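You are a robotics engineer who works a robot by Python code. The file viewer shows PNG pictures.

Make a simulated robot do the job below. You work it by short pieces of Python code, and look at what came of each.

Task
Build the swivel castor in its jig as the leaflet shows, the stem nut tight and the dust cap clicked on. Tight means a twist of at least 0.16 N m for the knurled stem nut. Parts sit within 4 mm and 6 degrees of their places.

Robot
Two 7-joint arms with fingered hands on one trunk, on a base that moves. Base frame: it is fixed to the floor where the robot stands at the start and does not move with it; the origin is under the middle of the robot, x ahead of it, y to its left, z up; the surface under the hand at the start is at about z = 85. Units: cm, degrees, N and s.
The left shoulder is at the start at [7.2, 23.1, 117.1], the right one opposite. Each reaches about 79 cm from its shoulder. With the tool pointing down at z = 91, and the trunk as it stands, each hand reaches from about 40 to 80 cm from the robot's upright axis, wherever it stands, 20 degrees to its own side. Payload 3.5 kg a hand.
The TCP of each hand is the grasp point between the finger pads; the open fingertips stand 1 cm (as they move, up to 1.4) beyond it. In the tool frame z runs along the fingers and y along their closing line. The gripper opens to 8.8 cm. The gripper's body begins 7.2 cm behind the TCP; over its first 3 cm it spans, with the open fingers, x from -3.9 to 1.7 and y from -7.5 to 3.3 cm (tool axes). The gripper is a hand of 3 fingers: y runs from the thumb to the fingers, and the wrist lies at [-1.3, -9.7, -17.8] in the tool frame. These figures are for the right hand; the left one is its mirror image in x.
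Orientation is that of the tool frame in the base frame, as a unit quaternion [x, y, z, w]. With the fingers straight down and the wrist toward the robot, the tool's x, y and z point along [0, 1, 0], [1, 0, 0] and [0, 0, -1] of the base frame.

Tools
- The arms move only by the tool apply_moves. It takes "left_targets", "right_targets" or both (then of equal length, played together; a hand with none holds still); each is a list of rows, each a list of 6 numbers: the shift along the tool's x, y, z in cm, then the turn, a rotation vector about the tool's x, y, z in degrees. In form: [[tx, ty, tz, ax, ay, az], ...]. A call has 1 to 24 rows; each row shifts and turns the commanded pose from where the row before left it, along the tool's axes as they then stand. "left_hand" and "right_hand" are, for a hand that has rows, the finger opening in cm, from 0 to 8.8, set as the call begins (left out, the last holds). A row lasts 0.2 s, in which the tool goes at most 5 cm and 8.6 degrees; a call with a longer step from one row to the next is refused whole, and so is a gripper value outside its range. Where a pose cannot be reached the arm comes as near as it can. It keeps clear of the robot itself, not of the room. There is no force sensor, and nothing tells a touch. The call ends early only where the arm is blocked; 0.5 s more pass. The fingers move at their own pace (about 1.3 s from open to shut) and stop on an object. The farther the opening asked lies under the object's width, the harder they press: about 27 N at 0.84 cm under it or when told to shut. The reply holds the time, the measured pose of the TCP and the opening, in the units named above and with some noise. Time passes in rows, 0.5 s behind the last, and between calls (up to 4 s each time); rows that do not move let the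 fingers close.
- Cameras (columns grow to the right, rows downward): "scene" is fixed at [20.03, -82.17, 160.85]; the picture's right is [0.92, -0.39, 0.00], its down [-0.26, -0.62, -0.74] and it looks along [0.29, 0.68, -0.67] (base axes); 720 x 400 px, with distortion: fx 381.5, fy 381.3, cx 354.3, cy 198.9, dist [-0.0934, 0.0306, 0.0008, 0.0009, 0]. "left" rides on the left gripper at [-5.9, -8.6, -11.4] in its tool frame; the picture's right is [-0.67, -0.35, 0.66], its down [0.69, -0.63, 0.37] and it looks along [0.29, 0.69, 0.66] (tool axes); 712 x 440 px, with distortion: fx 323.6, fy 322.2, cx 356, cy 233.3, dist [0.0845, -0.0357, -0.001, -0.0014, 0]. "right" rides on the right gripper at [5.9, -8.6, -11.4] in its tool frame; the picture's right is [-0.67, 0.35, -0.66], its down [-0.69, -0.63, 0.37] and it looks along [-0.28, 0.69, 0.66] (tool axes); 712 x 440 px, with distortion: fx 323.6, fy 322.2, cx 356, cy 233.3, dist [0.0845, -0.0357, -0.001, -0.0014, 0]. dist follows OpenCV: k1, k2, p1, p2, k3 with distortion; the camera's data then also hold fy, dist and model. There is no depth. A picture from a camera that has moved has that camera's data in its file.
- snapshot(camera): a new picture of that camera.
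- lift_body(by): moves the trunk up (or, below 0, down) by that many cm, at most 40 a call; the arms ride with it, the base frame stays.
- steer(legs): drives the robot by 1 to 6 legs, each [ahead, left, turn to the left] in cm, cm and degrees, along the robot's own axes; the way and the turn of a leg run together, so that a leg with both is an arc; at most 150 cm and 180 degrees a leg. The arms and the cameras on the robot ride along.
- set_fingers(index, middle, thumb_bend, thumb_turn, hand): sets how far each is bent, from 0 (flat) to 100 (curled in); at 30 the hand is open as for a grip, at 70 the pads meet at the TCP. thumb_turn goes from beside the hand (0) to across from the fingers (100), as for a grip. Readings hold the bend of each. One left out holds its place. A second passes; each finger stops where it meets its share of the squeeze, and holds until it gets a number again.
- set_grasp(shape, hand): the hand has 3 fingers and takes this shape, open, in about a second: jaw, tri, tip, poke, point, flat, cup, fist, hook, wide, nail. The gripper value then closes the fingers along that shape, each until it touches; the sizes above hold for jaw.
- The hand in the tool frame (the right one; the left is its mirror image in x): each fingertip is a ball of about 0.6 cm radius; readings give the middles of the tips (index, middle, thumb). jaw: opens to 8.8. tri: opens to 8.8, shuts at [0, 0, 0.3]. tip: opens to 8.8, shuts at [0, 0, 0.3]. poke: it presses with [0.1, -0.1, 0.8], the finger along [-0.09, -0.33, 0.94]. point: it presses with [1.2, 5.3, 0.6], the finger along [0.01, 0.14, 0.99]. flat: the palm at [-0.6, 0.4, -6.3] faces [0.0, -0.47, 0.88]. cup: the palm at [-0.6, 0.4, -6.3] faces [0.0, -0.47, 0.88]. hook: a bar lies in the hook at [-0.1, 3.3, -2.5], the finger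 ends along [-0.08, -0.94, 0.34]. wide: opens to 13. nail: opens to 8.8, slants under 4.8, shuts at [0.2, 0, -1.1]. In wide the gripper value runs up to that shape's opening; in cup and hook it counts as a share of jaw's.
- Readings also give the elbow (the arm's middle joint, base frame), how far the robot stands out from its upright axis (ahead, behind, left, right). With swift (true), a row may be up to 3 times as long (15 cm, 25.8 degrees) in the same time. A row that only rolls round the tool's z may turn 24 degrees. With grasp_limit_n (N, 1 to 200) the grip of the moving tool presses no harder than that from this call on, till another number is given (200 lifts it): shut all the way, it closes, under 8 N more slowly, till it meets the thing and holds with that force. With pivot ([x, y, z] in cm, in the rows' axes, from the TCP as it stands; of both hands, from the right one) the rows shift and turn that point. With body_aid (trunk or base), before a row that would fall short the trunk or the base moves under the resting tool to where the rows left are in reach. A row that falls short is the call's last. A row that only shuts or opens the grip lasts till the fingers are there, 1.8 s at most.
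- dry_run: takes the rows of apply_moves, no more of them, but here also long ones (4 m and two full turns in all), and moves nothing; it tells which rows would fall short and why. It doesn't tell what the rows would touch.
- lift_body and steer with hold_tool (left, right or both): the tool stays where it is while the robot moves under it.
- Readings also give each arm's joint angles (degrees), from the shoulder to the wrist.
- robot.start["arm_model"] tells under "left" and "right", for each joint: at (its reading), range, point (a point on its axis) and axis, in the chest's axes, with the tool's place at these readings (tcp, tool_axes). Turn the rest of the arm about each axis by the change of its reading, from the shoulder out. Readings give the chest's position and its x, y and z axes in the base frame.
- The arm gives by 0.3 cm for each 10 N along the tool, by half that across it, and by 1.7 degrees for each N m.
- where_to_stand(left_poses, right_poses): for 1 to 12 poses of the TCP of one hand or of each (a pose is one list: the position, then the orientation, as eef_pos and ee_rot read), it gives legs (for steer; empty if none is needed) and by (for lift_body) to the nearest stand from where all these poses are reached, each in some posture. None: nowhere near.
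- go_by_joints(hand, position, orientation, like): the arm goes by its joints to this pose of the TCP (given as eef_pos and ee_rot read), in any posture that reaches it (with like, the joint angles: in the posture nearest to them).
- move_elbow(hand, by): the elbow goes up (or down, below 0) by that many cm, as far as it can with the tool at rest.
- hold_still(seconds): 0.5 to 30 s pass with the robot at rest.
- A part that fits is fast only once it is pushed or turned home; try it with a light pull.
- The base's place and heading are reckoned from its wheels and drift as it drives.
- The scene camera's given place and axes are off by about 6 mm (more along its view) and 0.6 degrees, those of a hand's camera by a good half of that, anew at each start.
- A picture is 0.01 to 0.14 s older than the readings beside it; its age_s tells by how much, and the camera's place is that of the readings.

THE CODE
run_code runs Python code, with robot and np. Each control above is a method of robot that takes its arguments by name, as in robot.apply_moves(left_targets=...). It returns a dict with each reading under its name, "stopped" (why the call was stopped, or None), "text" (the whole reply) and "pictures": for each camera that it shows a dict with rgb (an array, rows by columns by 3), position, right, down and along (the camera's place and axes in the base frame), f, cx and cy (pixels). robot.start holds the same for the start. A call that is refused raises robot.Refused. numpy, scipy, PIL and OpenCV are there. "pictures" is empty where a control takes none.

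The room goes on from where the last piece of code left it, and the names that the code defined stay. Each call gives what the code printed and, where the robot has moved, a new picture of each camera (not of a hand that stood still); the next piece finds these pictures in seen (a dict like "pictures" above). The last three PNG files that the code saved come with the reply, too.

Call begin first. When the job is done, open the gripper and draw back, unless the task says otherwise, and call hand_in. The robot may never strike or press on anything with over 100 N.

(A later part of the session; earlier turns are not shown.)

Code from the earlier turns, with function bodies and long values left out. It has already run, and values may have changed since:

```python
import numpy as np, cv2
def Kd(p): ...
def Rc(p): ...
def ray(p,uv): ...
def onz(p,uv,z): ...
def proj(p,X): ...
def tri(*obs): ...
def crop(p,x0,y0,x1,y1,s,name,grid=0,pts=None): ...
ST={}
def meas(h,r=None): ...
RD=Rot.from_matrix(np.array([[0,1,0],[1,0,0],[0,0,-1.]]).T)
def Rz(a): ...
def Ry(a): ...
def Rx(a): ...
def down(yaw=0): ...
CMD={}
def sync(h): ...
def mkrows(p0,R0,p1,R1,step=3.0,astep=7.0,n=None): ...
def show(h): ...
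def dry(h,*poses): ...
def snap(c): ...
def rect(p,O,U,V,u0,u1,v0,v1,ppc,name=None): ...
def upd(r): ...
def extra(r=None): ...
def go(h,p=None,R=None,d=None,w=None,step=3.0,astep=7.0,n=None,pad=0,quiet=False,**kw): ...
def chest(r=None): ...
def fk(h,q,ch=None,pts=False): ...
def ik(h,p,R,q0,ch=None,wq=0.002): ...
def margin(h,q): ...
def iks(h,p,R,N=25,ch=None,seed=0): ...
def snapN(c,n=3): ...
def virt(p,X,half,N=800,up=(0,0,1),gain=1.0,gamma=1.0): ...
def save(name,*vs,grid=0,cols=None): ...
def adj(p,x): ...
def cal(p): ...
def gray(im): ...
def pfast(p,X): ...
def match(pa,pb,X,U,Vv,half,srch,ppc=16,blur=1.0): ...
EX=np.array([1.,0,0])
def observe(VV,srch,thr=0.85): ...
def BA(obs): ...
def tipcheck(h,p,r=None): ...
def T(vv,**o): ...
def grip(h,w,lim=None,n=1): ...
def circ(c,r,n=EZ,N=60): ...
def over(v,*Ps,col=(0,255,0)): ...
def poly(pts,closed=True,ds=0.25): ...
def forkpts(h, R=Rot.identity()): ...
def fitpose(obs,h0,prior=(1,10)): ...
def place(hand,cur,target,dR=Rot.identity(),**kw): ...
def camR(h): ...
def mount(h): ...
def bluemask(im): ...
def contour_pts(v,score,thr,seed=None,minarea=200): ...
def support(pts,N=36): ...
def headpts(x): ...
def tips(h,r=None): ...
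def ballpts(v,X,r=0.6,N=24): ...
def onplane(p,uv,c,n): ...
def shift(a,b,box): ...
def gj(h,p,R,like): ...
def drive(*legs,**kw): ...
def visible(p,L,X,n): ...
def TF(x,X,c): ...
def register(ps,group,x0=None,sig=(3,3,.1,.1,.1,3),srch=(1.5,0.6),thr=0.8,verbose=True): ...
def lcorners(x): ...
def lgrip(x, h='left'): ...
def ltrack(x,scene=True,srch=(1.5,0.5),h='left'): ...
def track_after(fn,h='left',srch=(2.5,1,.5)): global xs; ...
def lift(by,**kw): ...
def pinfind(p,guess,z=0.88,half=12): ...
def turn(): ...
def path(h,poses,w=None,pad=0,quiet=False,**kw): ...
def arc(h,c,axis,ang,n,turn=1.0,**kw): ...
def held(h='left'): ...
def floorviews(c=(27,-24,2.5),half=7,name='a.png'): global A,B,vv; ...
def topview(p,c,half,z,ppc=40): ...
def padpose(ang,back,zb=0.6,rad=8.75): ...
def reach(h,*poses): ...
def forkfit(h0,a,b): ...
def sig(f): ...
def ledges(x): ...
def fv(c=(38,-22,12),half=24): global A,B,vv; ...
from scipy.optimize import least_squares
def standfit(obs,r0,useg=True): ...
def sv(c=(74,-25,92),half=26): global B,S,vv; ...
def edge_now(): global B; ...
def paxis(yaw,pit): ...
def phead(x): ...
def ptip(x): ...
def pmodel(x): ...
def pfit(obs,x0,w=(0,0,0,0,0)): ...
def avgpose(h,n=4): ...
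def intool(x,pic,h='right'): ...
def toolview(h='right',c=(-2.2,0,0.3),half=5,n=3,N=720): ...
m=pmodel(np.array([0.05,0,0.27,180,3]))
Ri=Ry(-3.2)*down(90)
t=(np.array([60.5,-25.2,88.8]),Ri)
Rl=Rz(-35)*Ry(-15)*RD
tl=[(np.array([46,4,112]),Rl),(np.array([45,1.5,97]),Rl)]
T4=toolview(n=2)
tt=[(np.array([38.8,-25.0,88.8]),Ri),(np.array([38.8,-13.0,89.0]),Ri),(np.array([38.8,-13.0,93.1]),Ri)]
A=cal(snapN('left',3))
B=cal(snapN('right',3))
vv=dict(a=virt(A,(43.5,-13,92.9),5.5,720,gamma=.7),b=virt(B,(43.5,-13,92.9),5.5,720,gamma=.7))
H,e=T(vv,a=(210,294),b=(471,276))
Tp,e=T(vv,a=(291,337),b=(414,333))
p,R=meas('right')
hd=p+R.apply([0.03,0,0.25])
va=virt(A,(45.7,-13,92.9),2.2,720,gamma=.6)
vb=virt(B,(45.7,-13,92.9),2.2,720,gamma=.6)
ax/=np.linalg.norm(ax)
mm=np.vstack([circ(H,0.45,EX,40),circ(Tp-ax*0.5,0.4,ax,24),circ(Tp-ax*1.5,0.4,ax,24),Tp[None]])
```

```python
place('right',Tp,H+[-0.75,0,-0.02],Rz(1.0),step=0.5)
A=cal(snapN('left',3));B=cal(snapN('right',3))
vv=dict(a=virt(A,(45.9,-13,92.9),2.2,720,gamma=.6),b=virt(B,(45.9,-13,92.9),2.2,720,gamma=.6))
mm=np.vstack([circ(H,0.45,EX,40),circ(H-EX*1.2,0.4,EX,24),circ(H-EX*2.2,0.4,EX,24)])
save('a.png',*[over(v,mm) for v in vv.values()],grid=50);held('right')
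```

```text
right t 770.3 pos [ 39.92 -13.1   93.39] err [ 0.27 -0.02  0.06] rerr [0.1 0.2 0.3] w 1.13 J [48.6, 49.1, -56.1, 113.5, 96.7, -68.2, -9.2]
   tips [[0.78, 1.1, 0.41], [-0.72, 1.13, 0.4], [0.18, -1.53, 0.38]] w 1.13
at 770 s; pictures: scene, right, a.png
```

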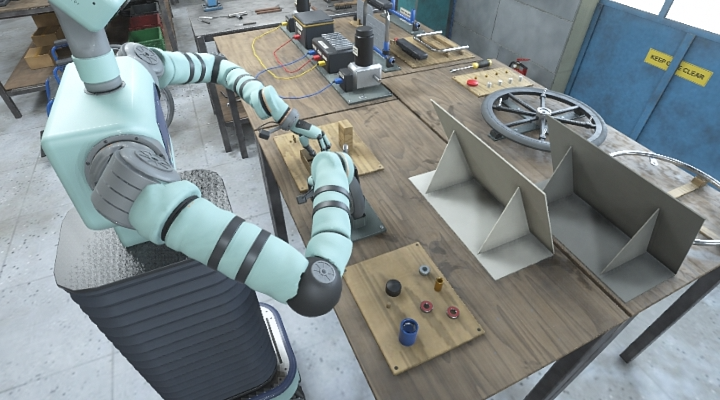

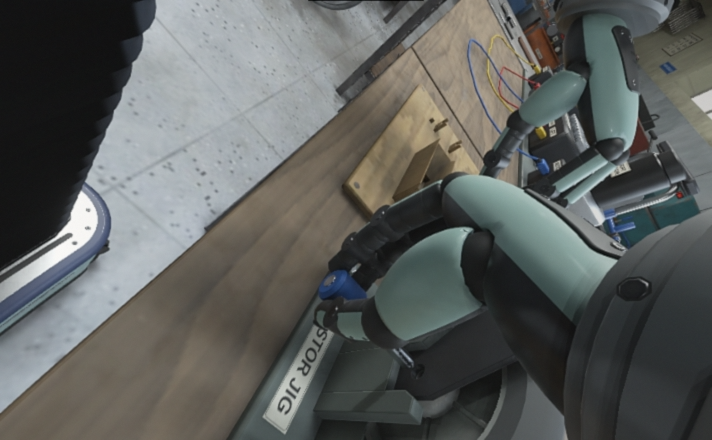

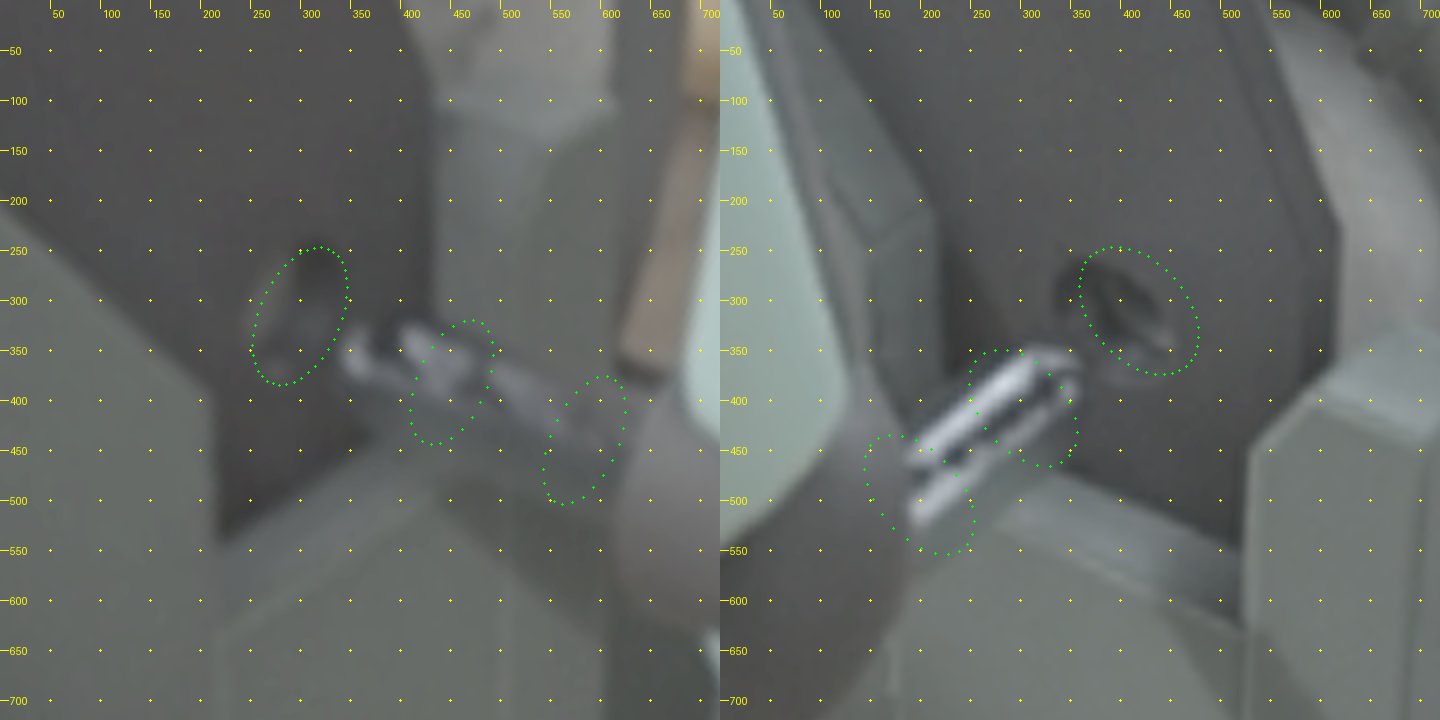

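```python
go('right',d=[1.6,0,-0.02],step=0.25)
held('right')
def pv(half=4.5):
    global A,B,vv
    A=cal(snapN('left',2));B=cal(snapN('right',2))
    vv=dict(a=virt(A,(45,-13,92.9),half,720,gamma=.65),b=over(toolview(n=2),m));save('a.png',*vv.values(),grid=0)
pv()
```

```text
right t 772.0 pos [ 41.48 -13.03  93.12] err [ 0.23  0.05 -0.19] rerr [-0.   0.3  0.4] w 1.12 J [49.6, 47.9, -55.9, 109.7, 98.6, -68.5, -12.0]
   tips [[0.78, 1.1, 0.41], [-0.63, 1.18, 0.34], [0.1, -1.43, 0.4]] w 1.12
at 772 s; pictures: scene, right, a.png
```

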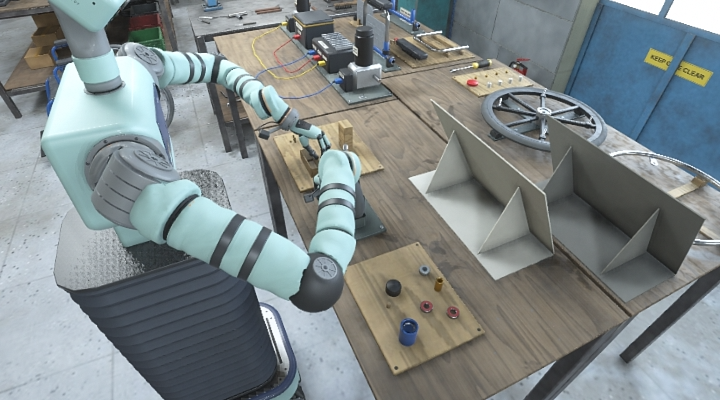

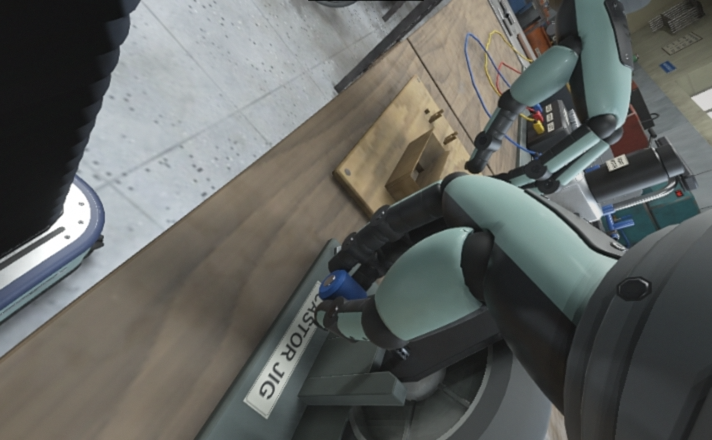

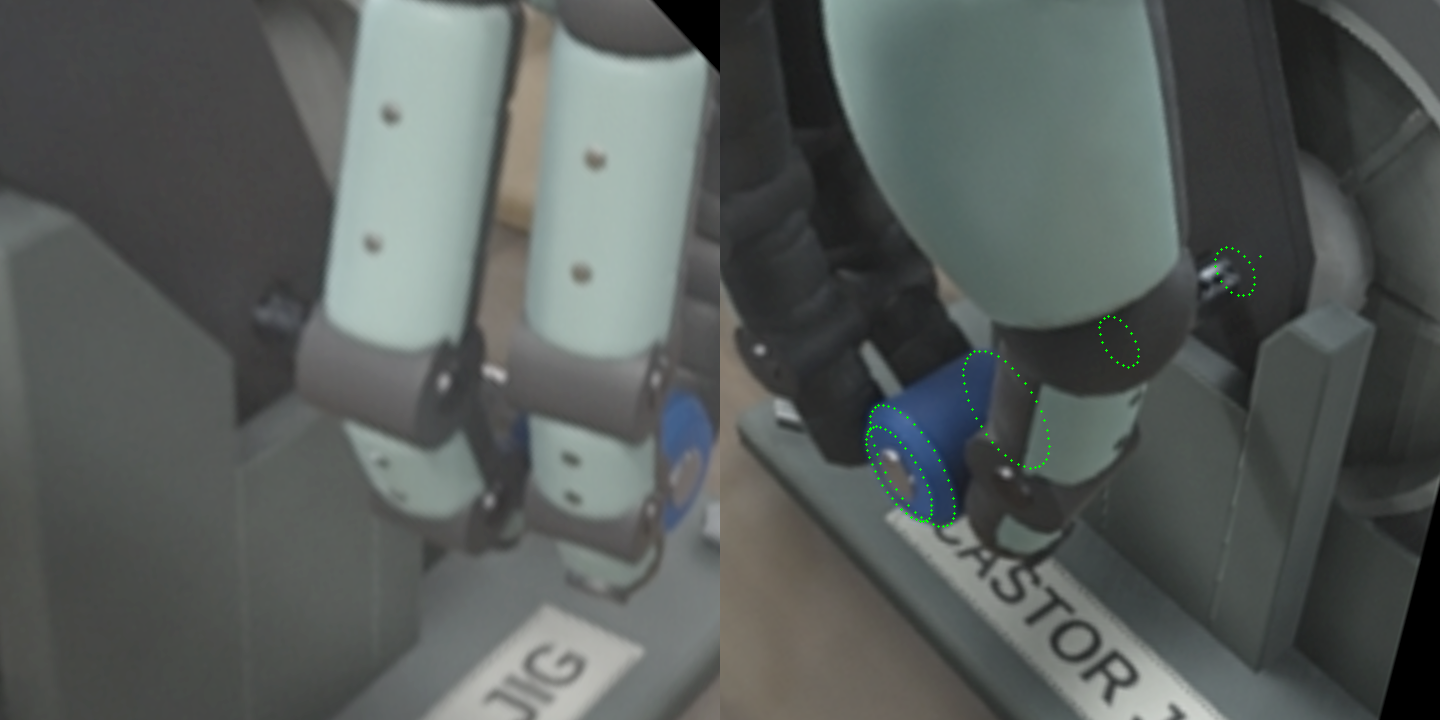

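```python
go('right',d=[0.7,0,0.05],step=0.25);held('right')
go('right',d=[0.7,0,0.0],step=0.25);held('right')
pv()
```

```text
right t 773.0 pos [ 42.19 -13.03  93.28] err [ 0.24  0.05 -0.08] rerr [-0.   0.2  0.4] w 1.13 J [50.2, 47.6, -55.8, 108.2, 99.6, -68.7, -13.0]
   tips [[0.78, 1.1, 0.41], [-0.63, 1.18, 0.34], [0.1, -1.43, 0.4]] w 1.13
right t 774.0 pos [ 42.95 -13.14  93.36] err [ 0.3  -0.06  0.  ] rerr [-0.   0.2  0.3] w 1.13 J [50.8, 47.0, -55.6, 106.4, 100.6, -68.9, -14.2]
   tips [[0.78, 1.1, 0.41], [-0.63, 1.18, 0.34], [0.1, -1.43, 0.4]] w 1.13
at 774 s; pictures: scene, right, a.png
```

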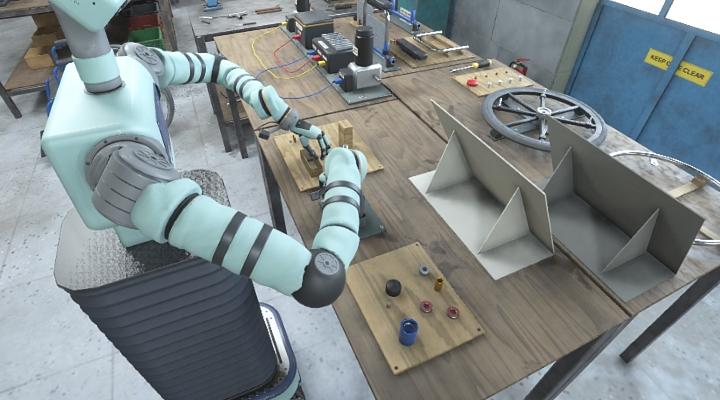

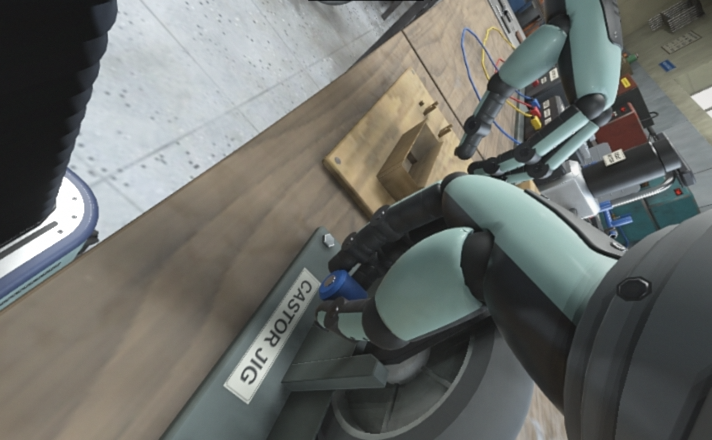

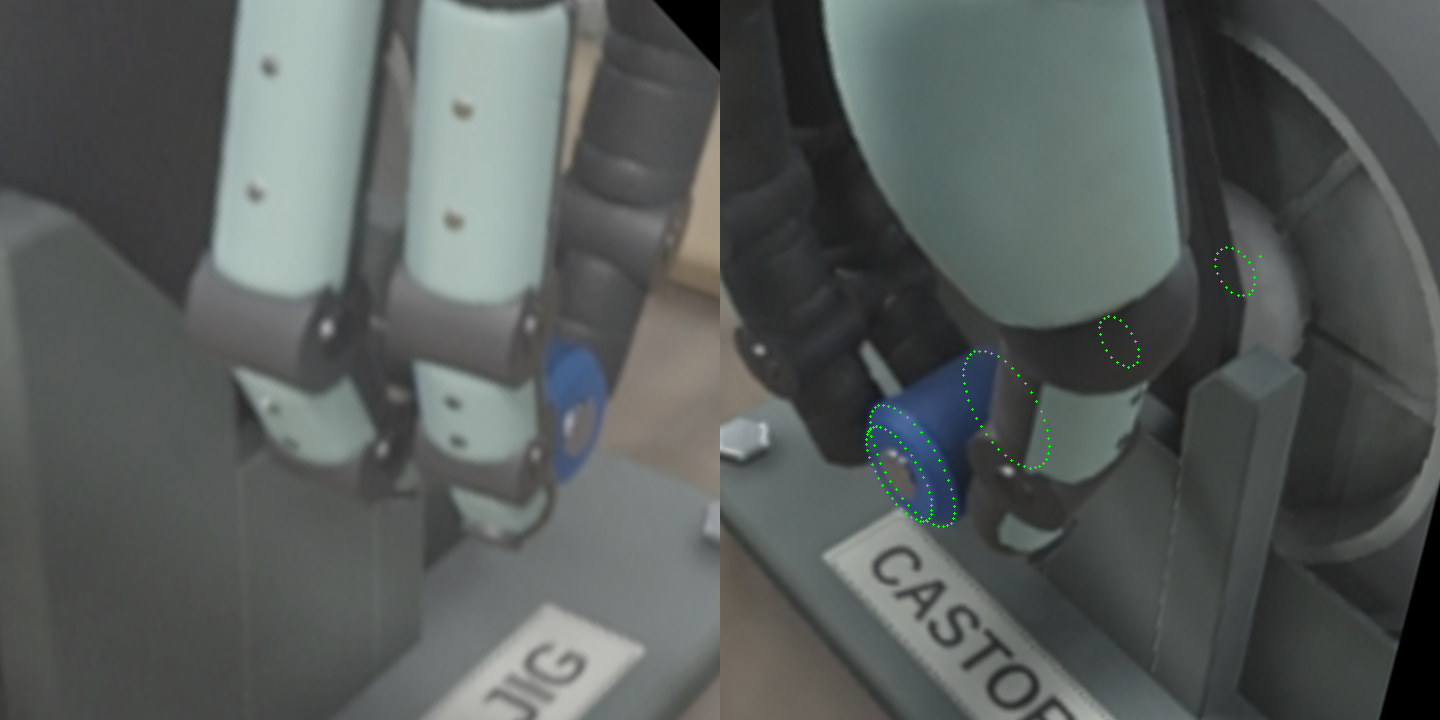

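```python
go('right',d=[0.25,0,-0.08],step=0.25)
grip('right',3.4,n=3)
go('right',d=[-4.5,0,0.5],step=1.0)
A=cal(snapN('left',3));B=cal(snapN('right',3))
vv=dict(a=virt(A,(44.5,-13,92.9),4,720,gamma=.7),b=virt(B,(44.5,-13,92.9),4,720,gamma=.7))
xp=np.array([43.1,-13.05,92.95,0,0.])
save('a.png',*[over(v,phead(xp),circ(H,0.45,EX,30)) for v in vv.values()],grid=50)
for th,yw in [(-65,19),(-55,19),(-50,10),(-40,0)]:
    Rk=Rz(yw)*Ry(th)*down(90)
    q,e=ik('right',np.array([40,-13,93.]),Rk,np.array(ST['r']['right_joint angles']))
    print(th,yw,np.round(Rk.apply([-0.09,-0.33,0.94]),2),np.round(q),round(e,2),np.round(fk('right',q,None,True)[2][3]),reach('right',((38,-13,95),Rk),((44,-13,93),Rk)))
```

```text
right t 774.8 pos [ 43.06 -13.02  93.14] err [ 0.16  0.06 -0.14] rerr [-0.   0.2  0.4] w 1.13 J [50.8, 46.8, -55.6, 105.9, 100.7, -68.9, -14.6]
right t 776.7 pos [ 43.06 -13.01  93.15] err [ 0.16  0.07 -0.13] rerr [-0.   0.2  0.4] w 3.0 J [50.9, 46.8, -55.6, 105.9, 100.7, -68.9, -14.6]
[[0.71, 2.32, 0.44], [-0.78, 2.37, 0.38], [-0.01, -2.4, 0.33]] [54.0, 54.0, 56.0, 100.0]
right t 778.3 pos [ 38.56 -13.11  93.71] err [ 0.16 -0.03 -0.07] rerr [-0.   0.2  0.4] w 3.0 J [48.4, 50.3, -56.6, 116.6, 95.3, -67.9, -6.7]
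-65 19 [ 0.95 -0.02 -0.32] [ 16.  50. -49. 125.  35. -24. -56.] 0.0 [ 14. -52. 104.] True
-55 19 [ 0.88 -0.04 -0.47] [ 23.  52. -52. 127.  46. -34. -48.] 0.0 [ 17. -52. 106.] True
-50 10 [ 0.82 -0.19 -0.54] [ 22.  48. -49. 129.  39. -47. -30.] 0.0 [ 17. -51. 104.] True
-40 0 [ 0.67 -0.33 -0.66] [ 27.  45. -51. 130.  42. -63.  -9.] 0.0 [ 19. -49. 104.] True
at 778 s; pictures: scene, right, a.png
```

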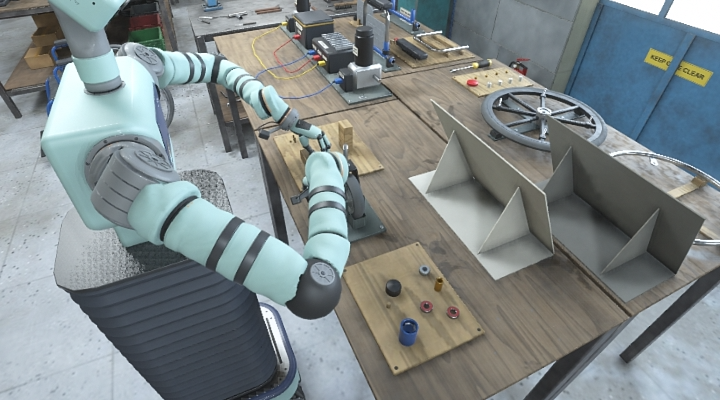

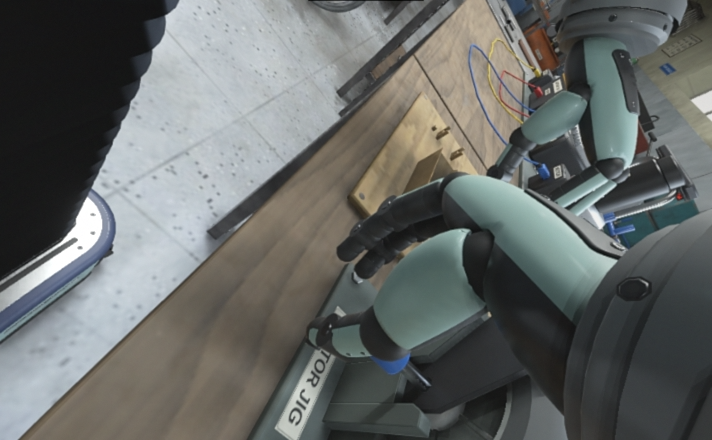

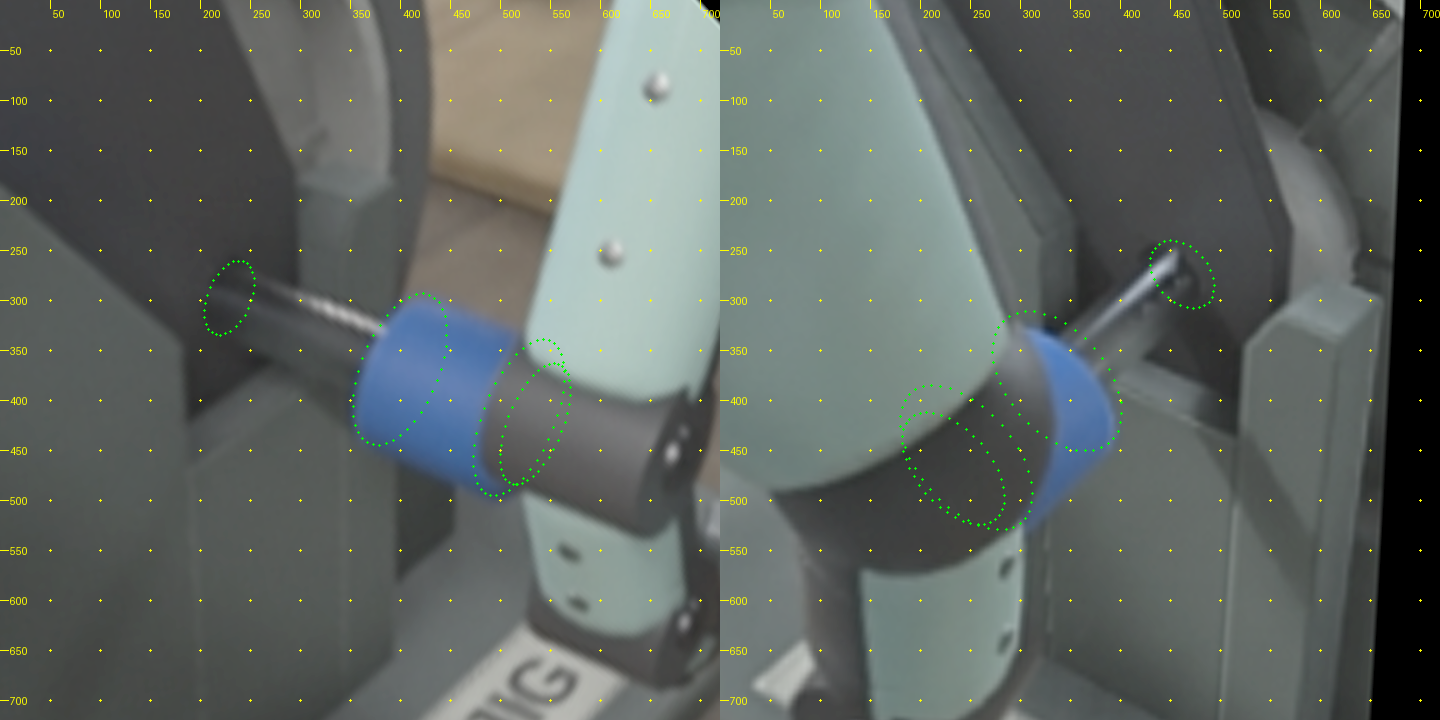

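```python
Rk=Rz(19)*Ry(-58)*down(90)
go('right',(37.5,-13,96),Rk)
upd(robot.set_grasp(shape='poke',hand='right'));print(ST['r']['right_fingertips'])
bc=np.array(ST['r']['right_fingertips'][0])
tg=np.array([40.7,-13.05,92.95])-Rk.apply(bc)
go('right',tg,Rk,step=1.0)
print(tips('right'))
def pv2(half=4):
    global A,B,vv
    A=cal(snapN('left',3));B=cal(snapN('right',3))
    vv=dict(a=virt(A,(44.5,-13,92.9),half,720,gamma=.7),b=virt(B,(44.5,-13,92.9),half,720,gamma=.7));save('a.png',*vv.values(),grid=50)
pv2()
```

```text
right t 781.1 pos [ 37.79 -12.93  95.8 ] err [ 0.29  0.07 -0.2 ] rerr [0.1 0.4 0.2] w 3.01 J [20.6, 54.5, -49.4, 134.9, 40.5, -36.8, -42.2]
[[0.17, 0.37, 0.39], [-0.83, -0.25, -3.64], [1.01, 0.15, -3.09]]
right t 784.2 pos [ 40.84 -13.34  93.13] err [ 0.25  0.14 -0.17] rerr [-0.1 -0.1  0.2] w 0.0 J [24.4, 54.2, -53.1, 125.9, 41.7, -28.4, -47.9]
[[ 40.9   -13.267  92.786]
 [ 38.123 -14.596  95.821]
 [ 37.908 -14.536  94.522]]
at 784 s; pictures: scene, right, a.png
```

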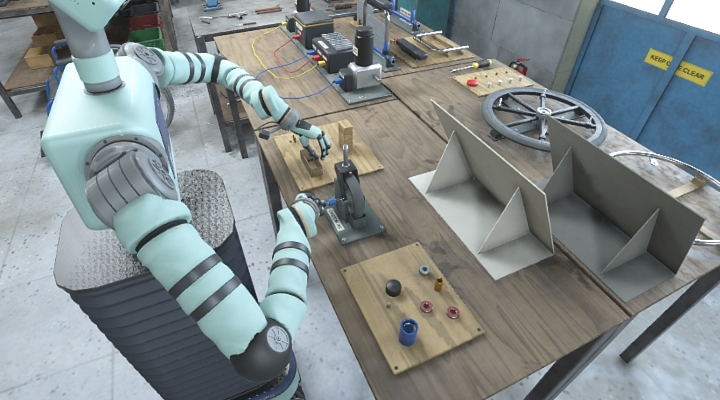

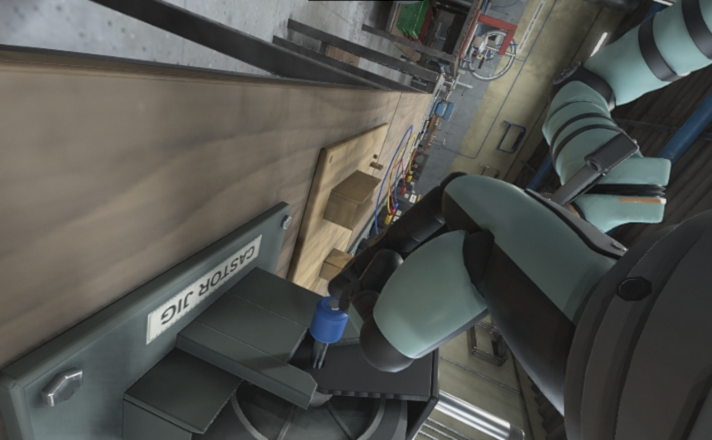

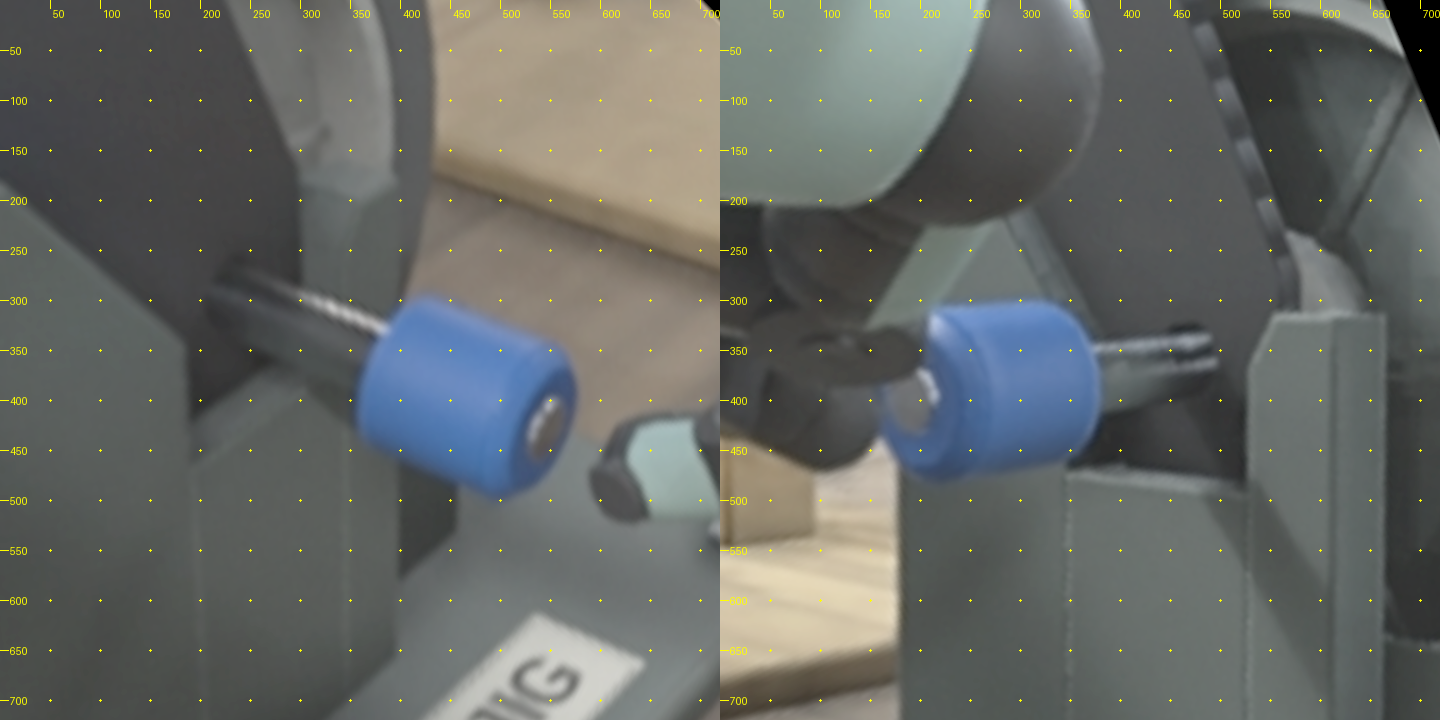

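```python
go('right',d=[0.3,0.2,0.15],step=0.5)
for dx in (0.8,0.6,0.5,0.4):
    go('right',d=[dx,0,0],step=0.25);print('   tip',np.round(tips('right')[0],2),ST['r']['right_fingertips'][0])
pv2()
```

```text
right t 784.8 pos [ 41.26 -13.2   93.21] err [ 0.37  0.08 -0.24] rerr [-0.2  0.1  0.1] w 0.0 J [25.1, 53.8, -53.2, 125.6, 42.1, -28.9, -47.6]
right t 786.0 pos [ 41.92 -13.27  93.33] err [ 0.23  0.01 -0.12] rerr [-0.2  0.1  0.1] w 0.0 J [26.7, 53.9, -53.9, 124.2, 43.2, -27.9, -48.1]
   tip [ 41.98 -13.2   92.99] [0.25, 0.05, 0.25]
right t 787.1 pos [ 42.65 -13.2   93.41] err [ 0.36  0.08 -0.04] rerr [-0.1  0.1  0.1] w 0.0 J [28.0, 54.2, -54.4, 123.1, 44.1, -27.1, -48.5]
   tip [ 42.71 -13.13  93.07] [0.25, 0.05, 0.25]
right t 787.7 pos [ 43.08 -13.32  93.21] err [ 0.29 -0.04 -0.24] rerr [-0.1 -0.1  0.2] w 0.0 J [29.0, 54.1, -54.9, 122.3, 44.6, -26.6, -48.8]
   tip [ 43.14 -13.25  92.87] [0.25, 0.05, 0.25]
right t 788.5 pos [ 43.39 -13.22  93.3 ] err [ 0.2   0.06 -0.15] rerr [-0.1 -0.   0.3] w 0.0 J [29.9, 54.1, -55.3, 121.5, 45.2, -26.0, -49.2]
   tip [ 43.45 -13.15  92.96] [0.25, 0.05, 0.25]
at 789 s; pictures: scene, right, a.png
```

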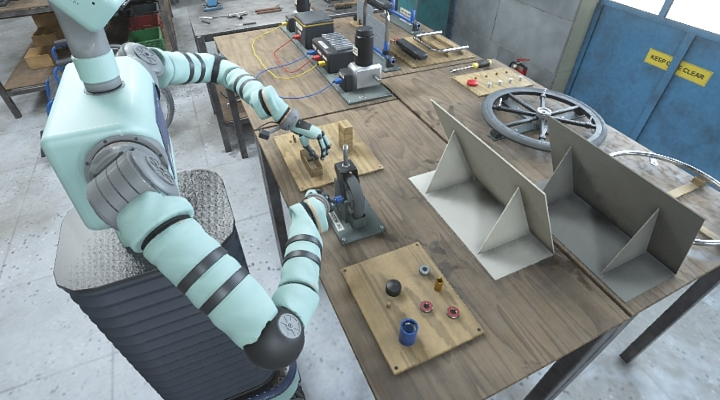

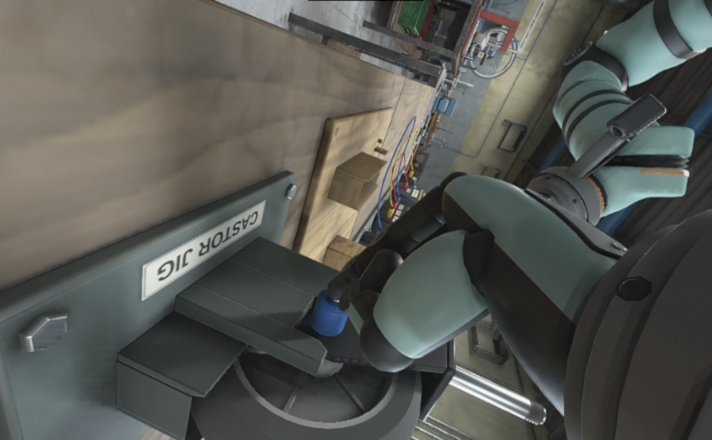

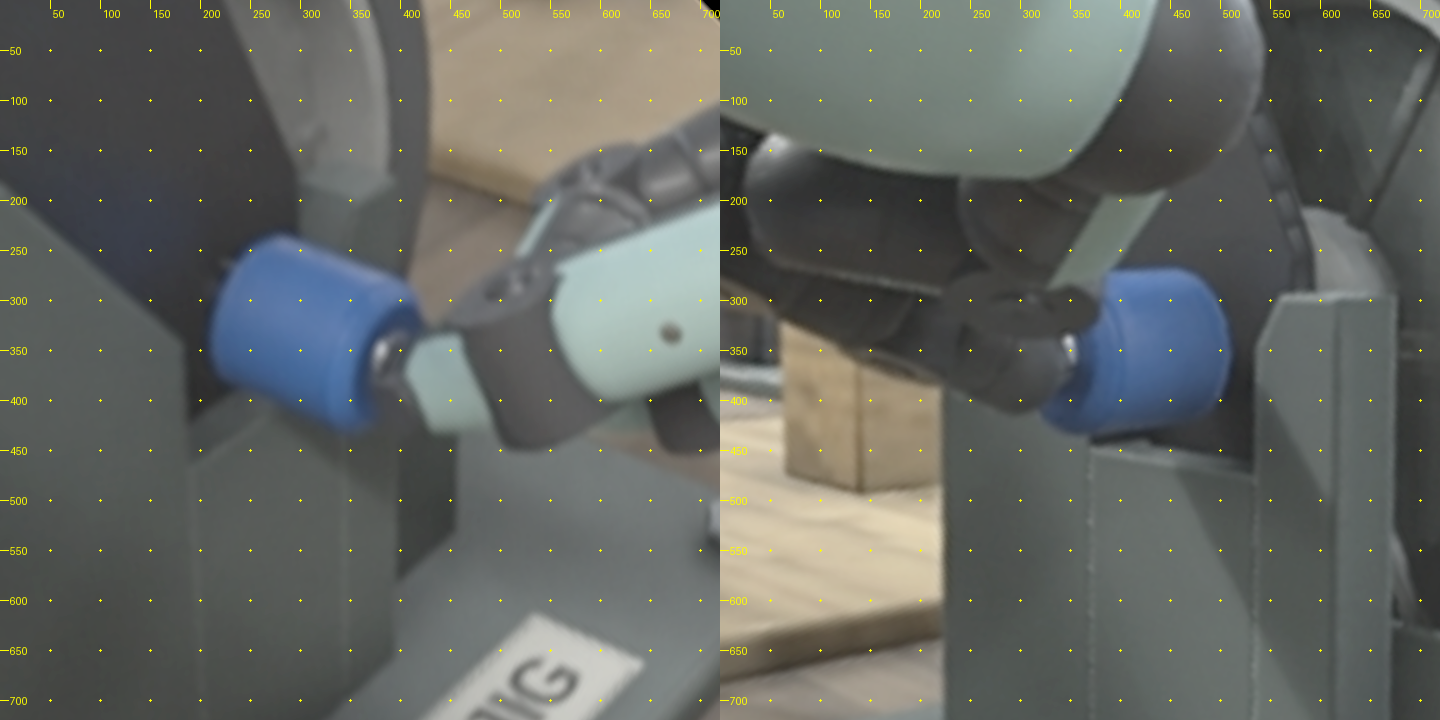

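```python
def headx():
    global A
    A=cal(snapN('left',2));v=virt(A,(45,-13,92.9),4,720)
    c=contour_pts(v,bluemask(v['rgb']),0.45);sp=support(c)
    idx=[16,17,18,19,20,21,22]
    f=lambda x:(support(pfast(v,phead(np.array([x[0],-13.05,92.95,0,0]))))-sp)[idx]
    return round(least_squares(f,[45.0]).x[0],2)
print(headx())
for dx in (0.3,0.3,0.25,0.2,0.2):
    go('right',d=[dx,0,0],step=0.15);print('   tip',np.round(tips('right')[0],2),ST['r']['right_fingertips'][0],'head',headx())
pv2()
```

```text
45.16
right t 789.5 pos [ 43.89 -13.19  93.17] err [ 0.4   0.09 -0.28] rerr [-0.1 -0.   0.3] w 0.0 J [30.5, 54.1, -55.6, 120.9, 45.6, -25.7, -49.3]
   tip [ 43.95 -13.12  92.83] [0.25, 0.05, 0.25] head 45.48
right t 790.1 pos [ 44.11 -13.25  93.24] err [ 0.32  0.03 -0.21] rerr [0.  0.  0.2] w 0.0 J [31.0, 54.3, -55.9, 120.5, 46.0, -25.3, -49.6]
   tip [ 44.17 -13.18  92.9 ] [0.25, 0.05, 0.25] head 45.69
right t 790.7 pos [ 44.22 -13.22  93.17] err [ 0.18  0.06 -0.28] rerr [-0.1 -0.   0.2] w 0.0 J [31.5, 54.2, -56.2, 120.0, 46.3, -24.9, -49.8]
   tip [ 44.28 -13.15  92.83] [0.25, 0.05, 0.25] head 45.86
right t 791.2 pos [ 44.26 -13.19  93.2 ] err [ 0.02  0.09 -0.25] rerr [-0.  -0.   0.3] w 0.0 J [31.8, 54.2, -56.4, 119.8, 46.5, -24.8, -49.8]
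   tip [ 44.42 -13.11  92.81] [0.24, 0.02, 0.36] head 45.96
right t 791.8 pos [ 44.34 -13.17  93.29] err [-0.1   0.11 -0.16] rerr [-0.  -0.   0.3] w 0.0 J [32.2, 54.3, -56.7, 119.6, 46.8, -24.7, -49.9]
   tip [ 44.5  -13.09  92.9 ] [0.24, 0.02, 0.36] head 45.98
at 792 s; pictures: scene, right, a.png
```

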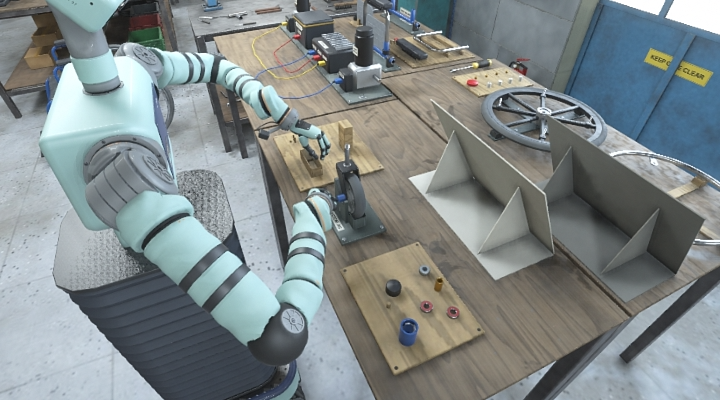

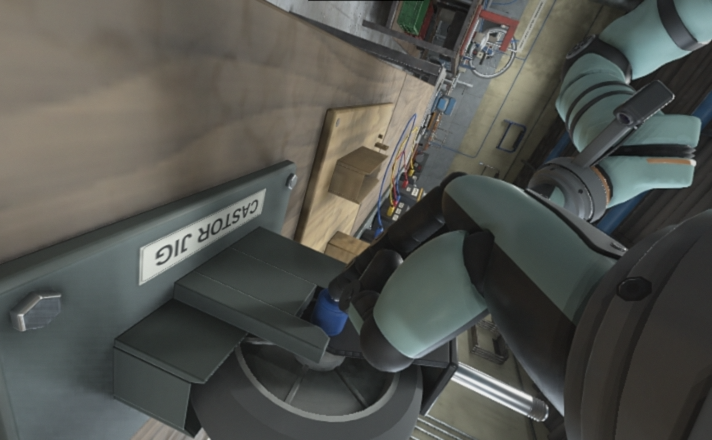

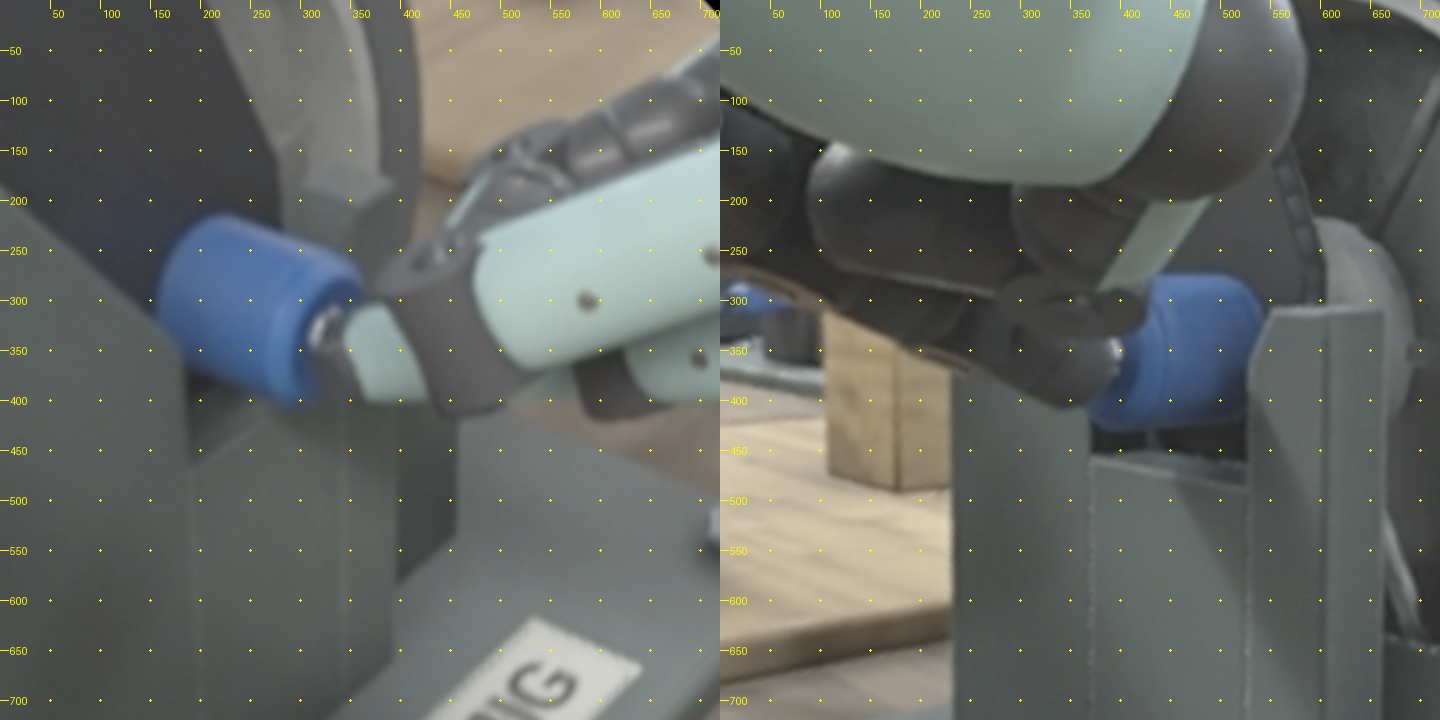

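```python
go('right',d=[0.2,0,0],step=0.15);print('   tip',np.round(tips('right')[0],2),ST['r']['right_fingertips'][0],'head',headx())
go('right',d=[-0.8,0,0],step=0.2);print('head',headx())
go('right',d=[-3.5,0,0.5],step=1.0);print('head',headx())
A=cal(snapN('left',3));B=cal(snapN('right',3))
vv=dict(a=virt(A,(47,-12,97),11,720,gamma=.7),b=virt(B,(47,-12,97),11,720,gamma=.7));save('a.png',*vv.values(),grid=50)
```

```text
right t 792.5 pos [ 44.35 -13.21  93.31] err [-0.29  0.07 -0.14] rerr [-0.1  0.2  0.4] w 0.0 J [32.6, 54.4, -56.9, 119.4, 47.2, -24.3, -50.0]
   tip [ 44.47 -13.01  92.95] [0.21, 0.15, 0.35] head 45.95
right t 794.0 pos [ 44.09 -13.15  93.32] err [ 0.25  0.13 -0.13] rerr [-0.2 -0.1  0.1] w 0.0 J [31.1, 54.1, -55.9, 120.6, 45.8, -25.5, -49.3]
head 45.98
right t 795.3 pos [ 40.52 -13.15  93.83] err [ 0.18  0.13 -0.12] rerr [-0.2 -0.1  0.1] w 0.0 J [24.0, 54.0, -51.9, 127.4, 42.5, -30.5, -47.2]
head 46.0
at 795 s; pictures: scene, right, a.png
```

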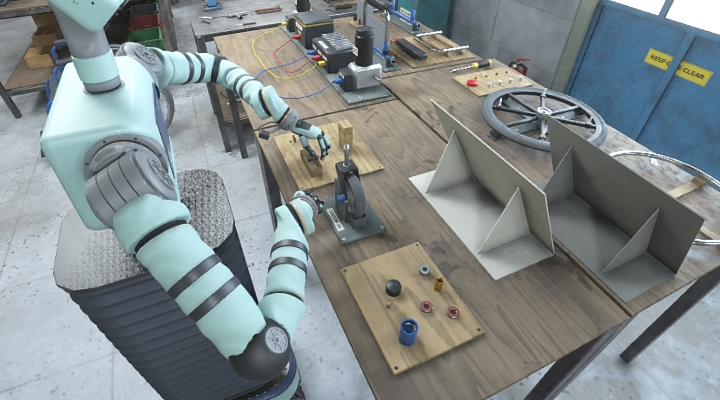

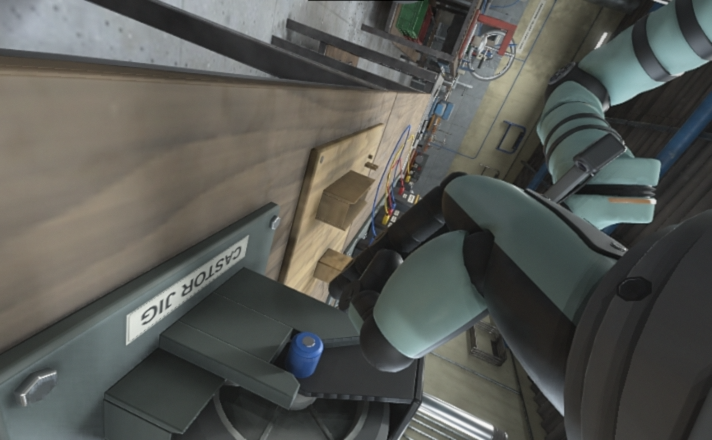

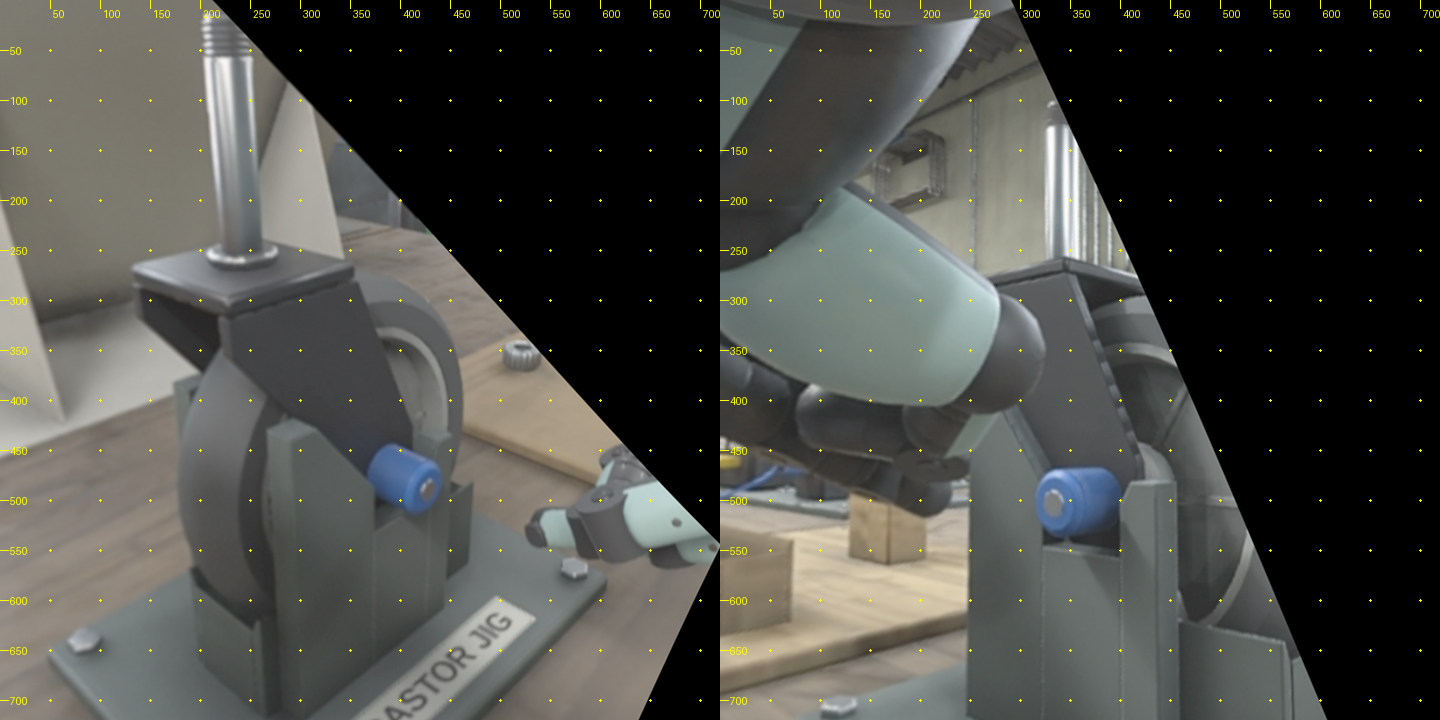

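```python
go('right',(38,-20,99),Rz(10)*Ry(-20)*down(80))
upd(robot.set_grasp(shape='jaw',hand='right'))
go('right',(42,-30,104),down(80),w=0.5)
Rv2=Rz(105)*Ry(-18)*RD
tt=[(np.array([52,-32,104]),down(90)),(np.array([59,-25,96]),Rv2)]
print(reach('right',*tt))
for t in tt: go('right',*t)
print(ST['r']['right_elbow'])
B=cal(snapN('right',3));A=cal(snapN('left',3))
vv=dict(a=virt(B,(49,-12,97),11,720,gamma=.7),b=virt(B,(50,-13,93),4,720,gamma=.7));save('a.png',*vv.values(),grid=50)
```

```text
right t 797.0 pos [ 38.27 -20.01  98.93] err [ 0.27 -0.01 -0.07] rerr [0.4 0.2 0.3] w 0.0 J [40.3, 70.8, -48.8, 133.3, 86.1, -52.2, -15.0]
right t 799.3 pos [ 42.33 -30.09 103.91] err [ 0.33 -0.09 -0.09] rerr [0.  0.3 0.2] w 0.95 J [49.3, 81.1, -46.3, 114.1, 130.8, -69.3, -24.0]
right hand would fall short: row 2 (row 2: the arm is stretched; short by 1.2 cm and 2.0 degrees; the last pose is in reach with the trunk moved by -15.0 cm; with body_aid the robot looks for a place from which the rows are in reach)
False
right t 800.6 pos [ 52.43 -31.81 103.72] err [ 0.43  0.19 -0.28] rerr [0.1 0.2 0. ] w 0.33 J [60.5, 64.4, -49.3, 81.5, 142.0, -91.4, -37.9]
!! right hand out of reach, approached as far as the arm can row 5 (row 5: the arm is stretched; short by 1.0 cm and 2.0 degrees)
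>> right hand out of reach, approached as far as the arm can: row 5 (row 5: the arm is stretched; short by 1.0 cm and 2.0 degrees)
right t 802.0 pos [ 58.69 -25.21  96.33] err [-0.31 -0.21  0.33] rerr [-1.3  0.  -0.7] w 0.33 J [70.5, 29.5, -43.4, 19.2, 153.6, -118.0, -65.7]
Traceback (most recent call last):
  File "code149", line 7, in <module>
    for t in tt: go('right',*t)
                 ~~^^^^^^^^^^^^
RuntimeError: move fell short
at 802 s; pictures: scene, right
```

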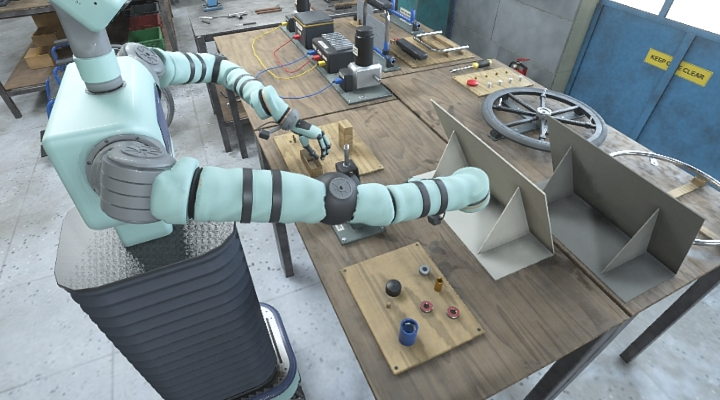

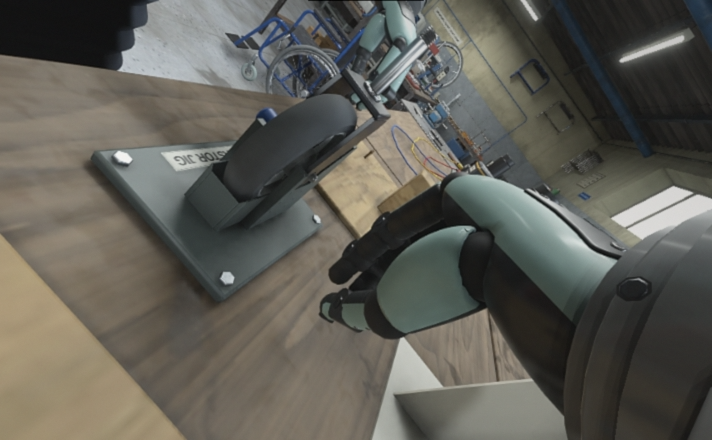

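```python
B=cal(snapN('right',4))
xb=register([B],'j')[0]
vv=dict(a=virt(B,(49,-12,97),11,720,gamma=.7),b=virt(B,(50,-13,93),4,720,gamma=.6));save('a.png',*vv.values(),grid=50)
print(B['position'],ST['r']['right_elbow'])
```

```text
j n 5 rms 0.29 x [-0.37 -0.24 -0.07 -0.03  0.04  0.16] c [ 46.5 -12.8  86.2]
[ 55.653 -38.42  105.03 ] [35.33, -36.68, 116.44]
at 802 s; pictures: a.png
```

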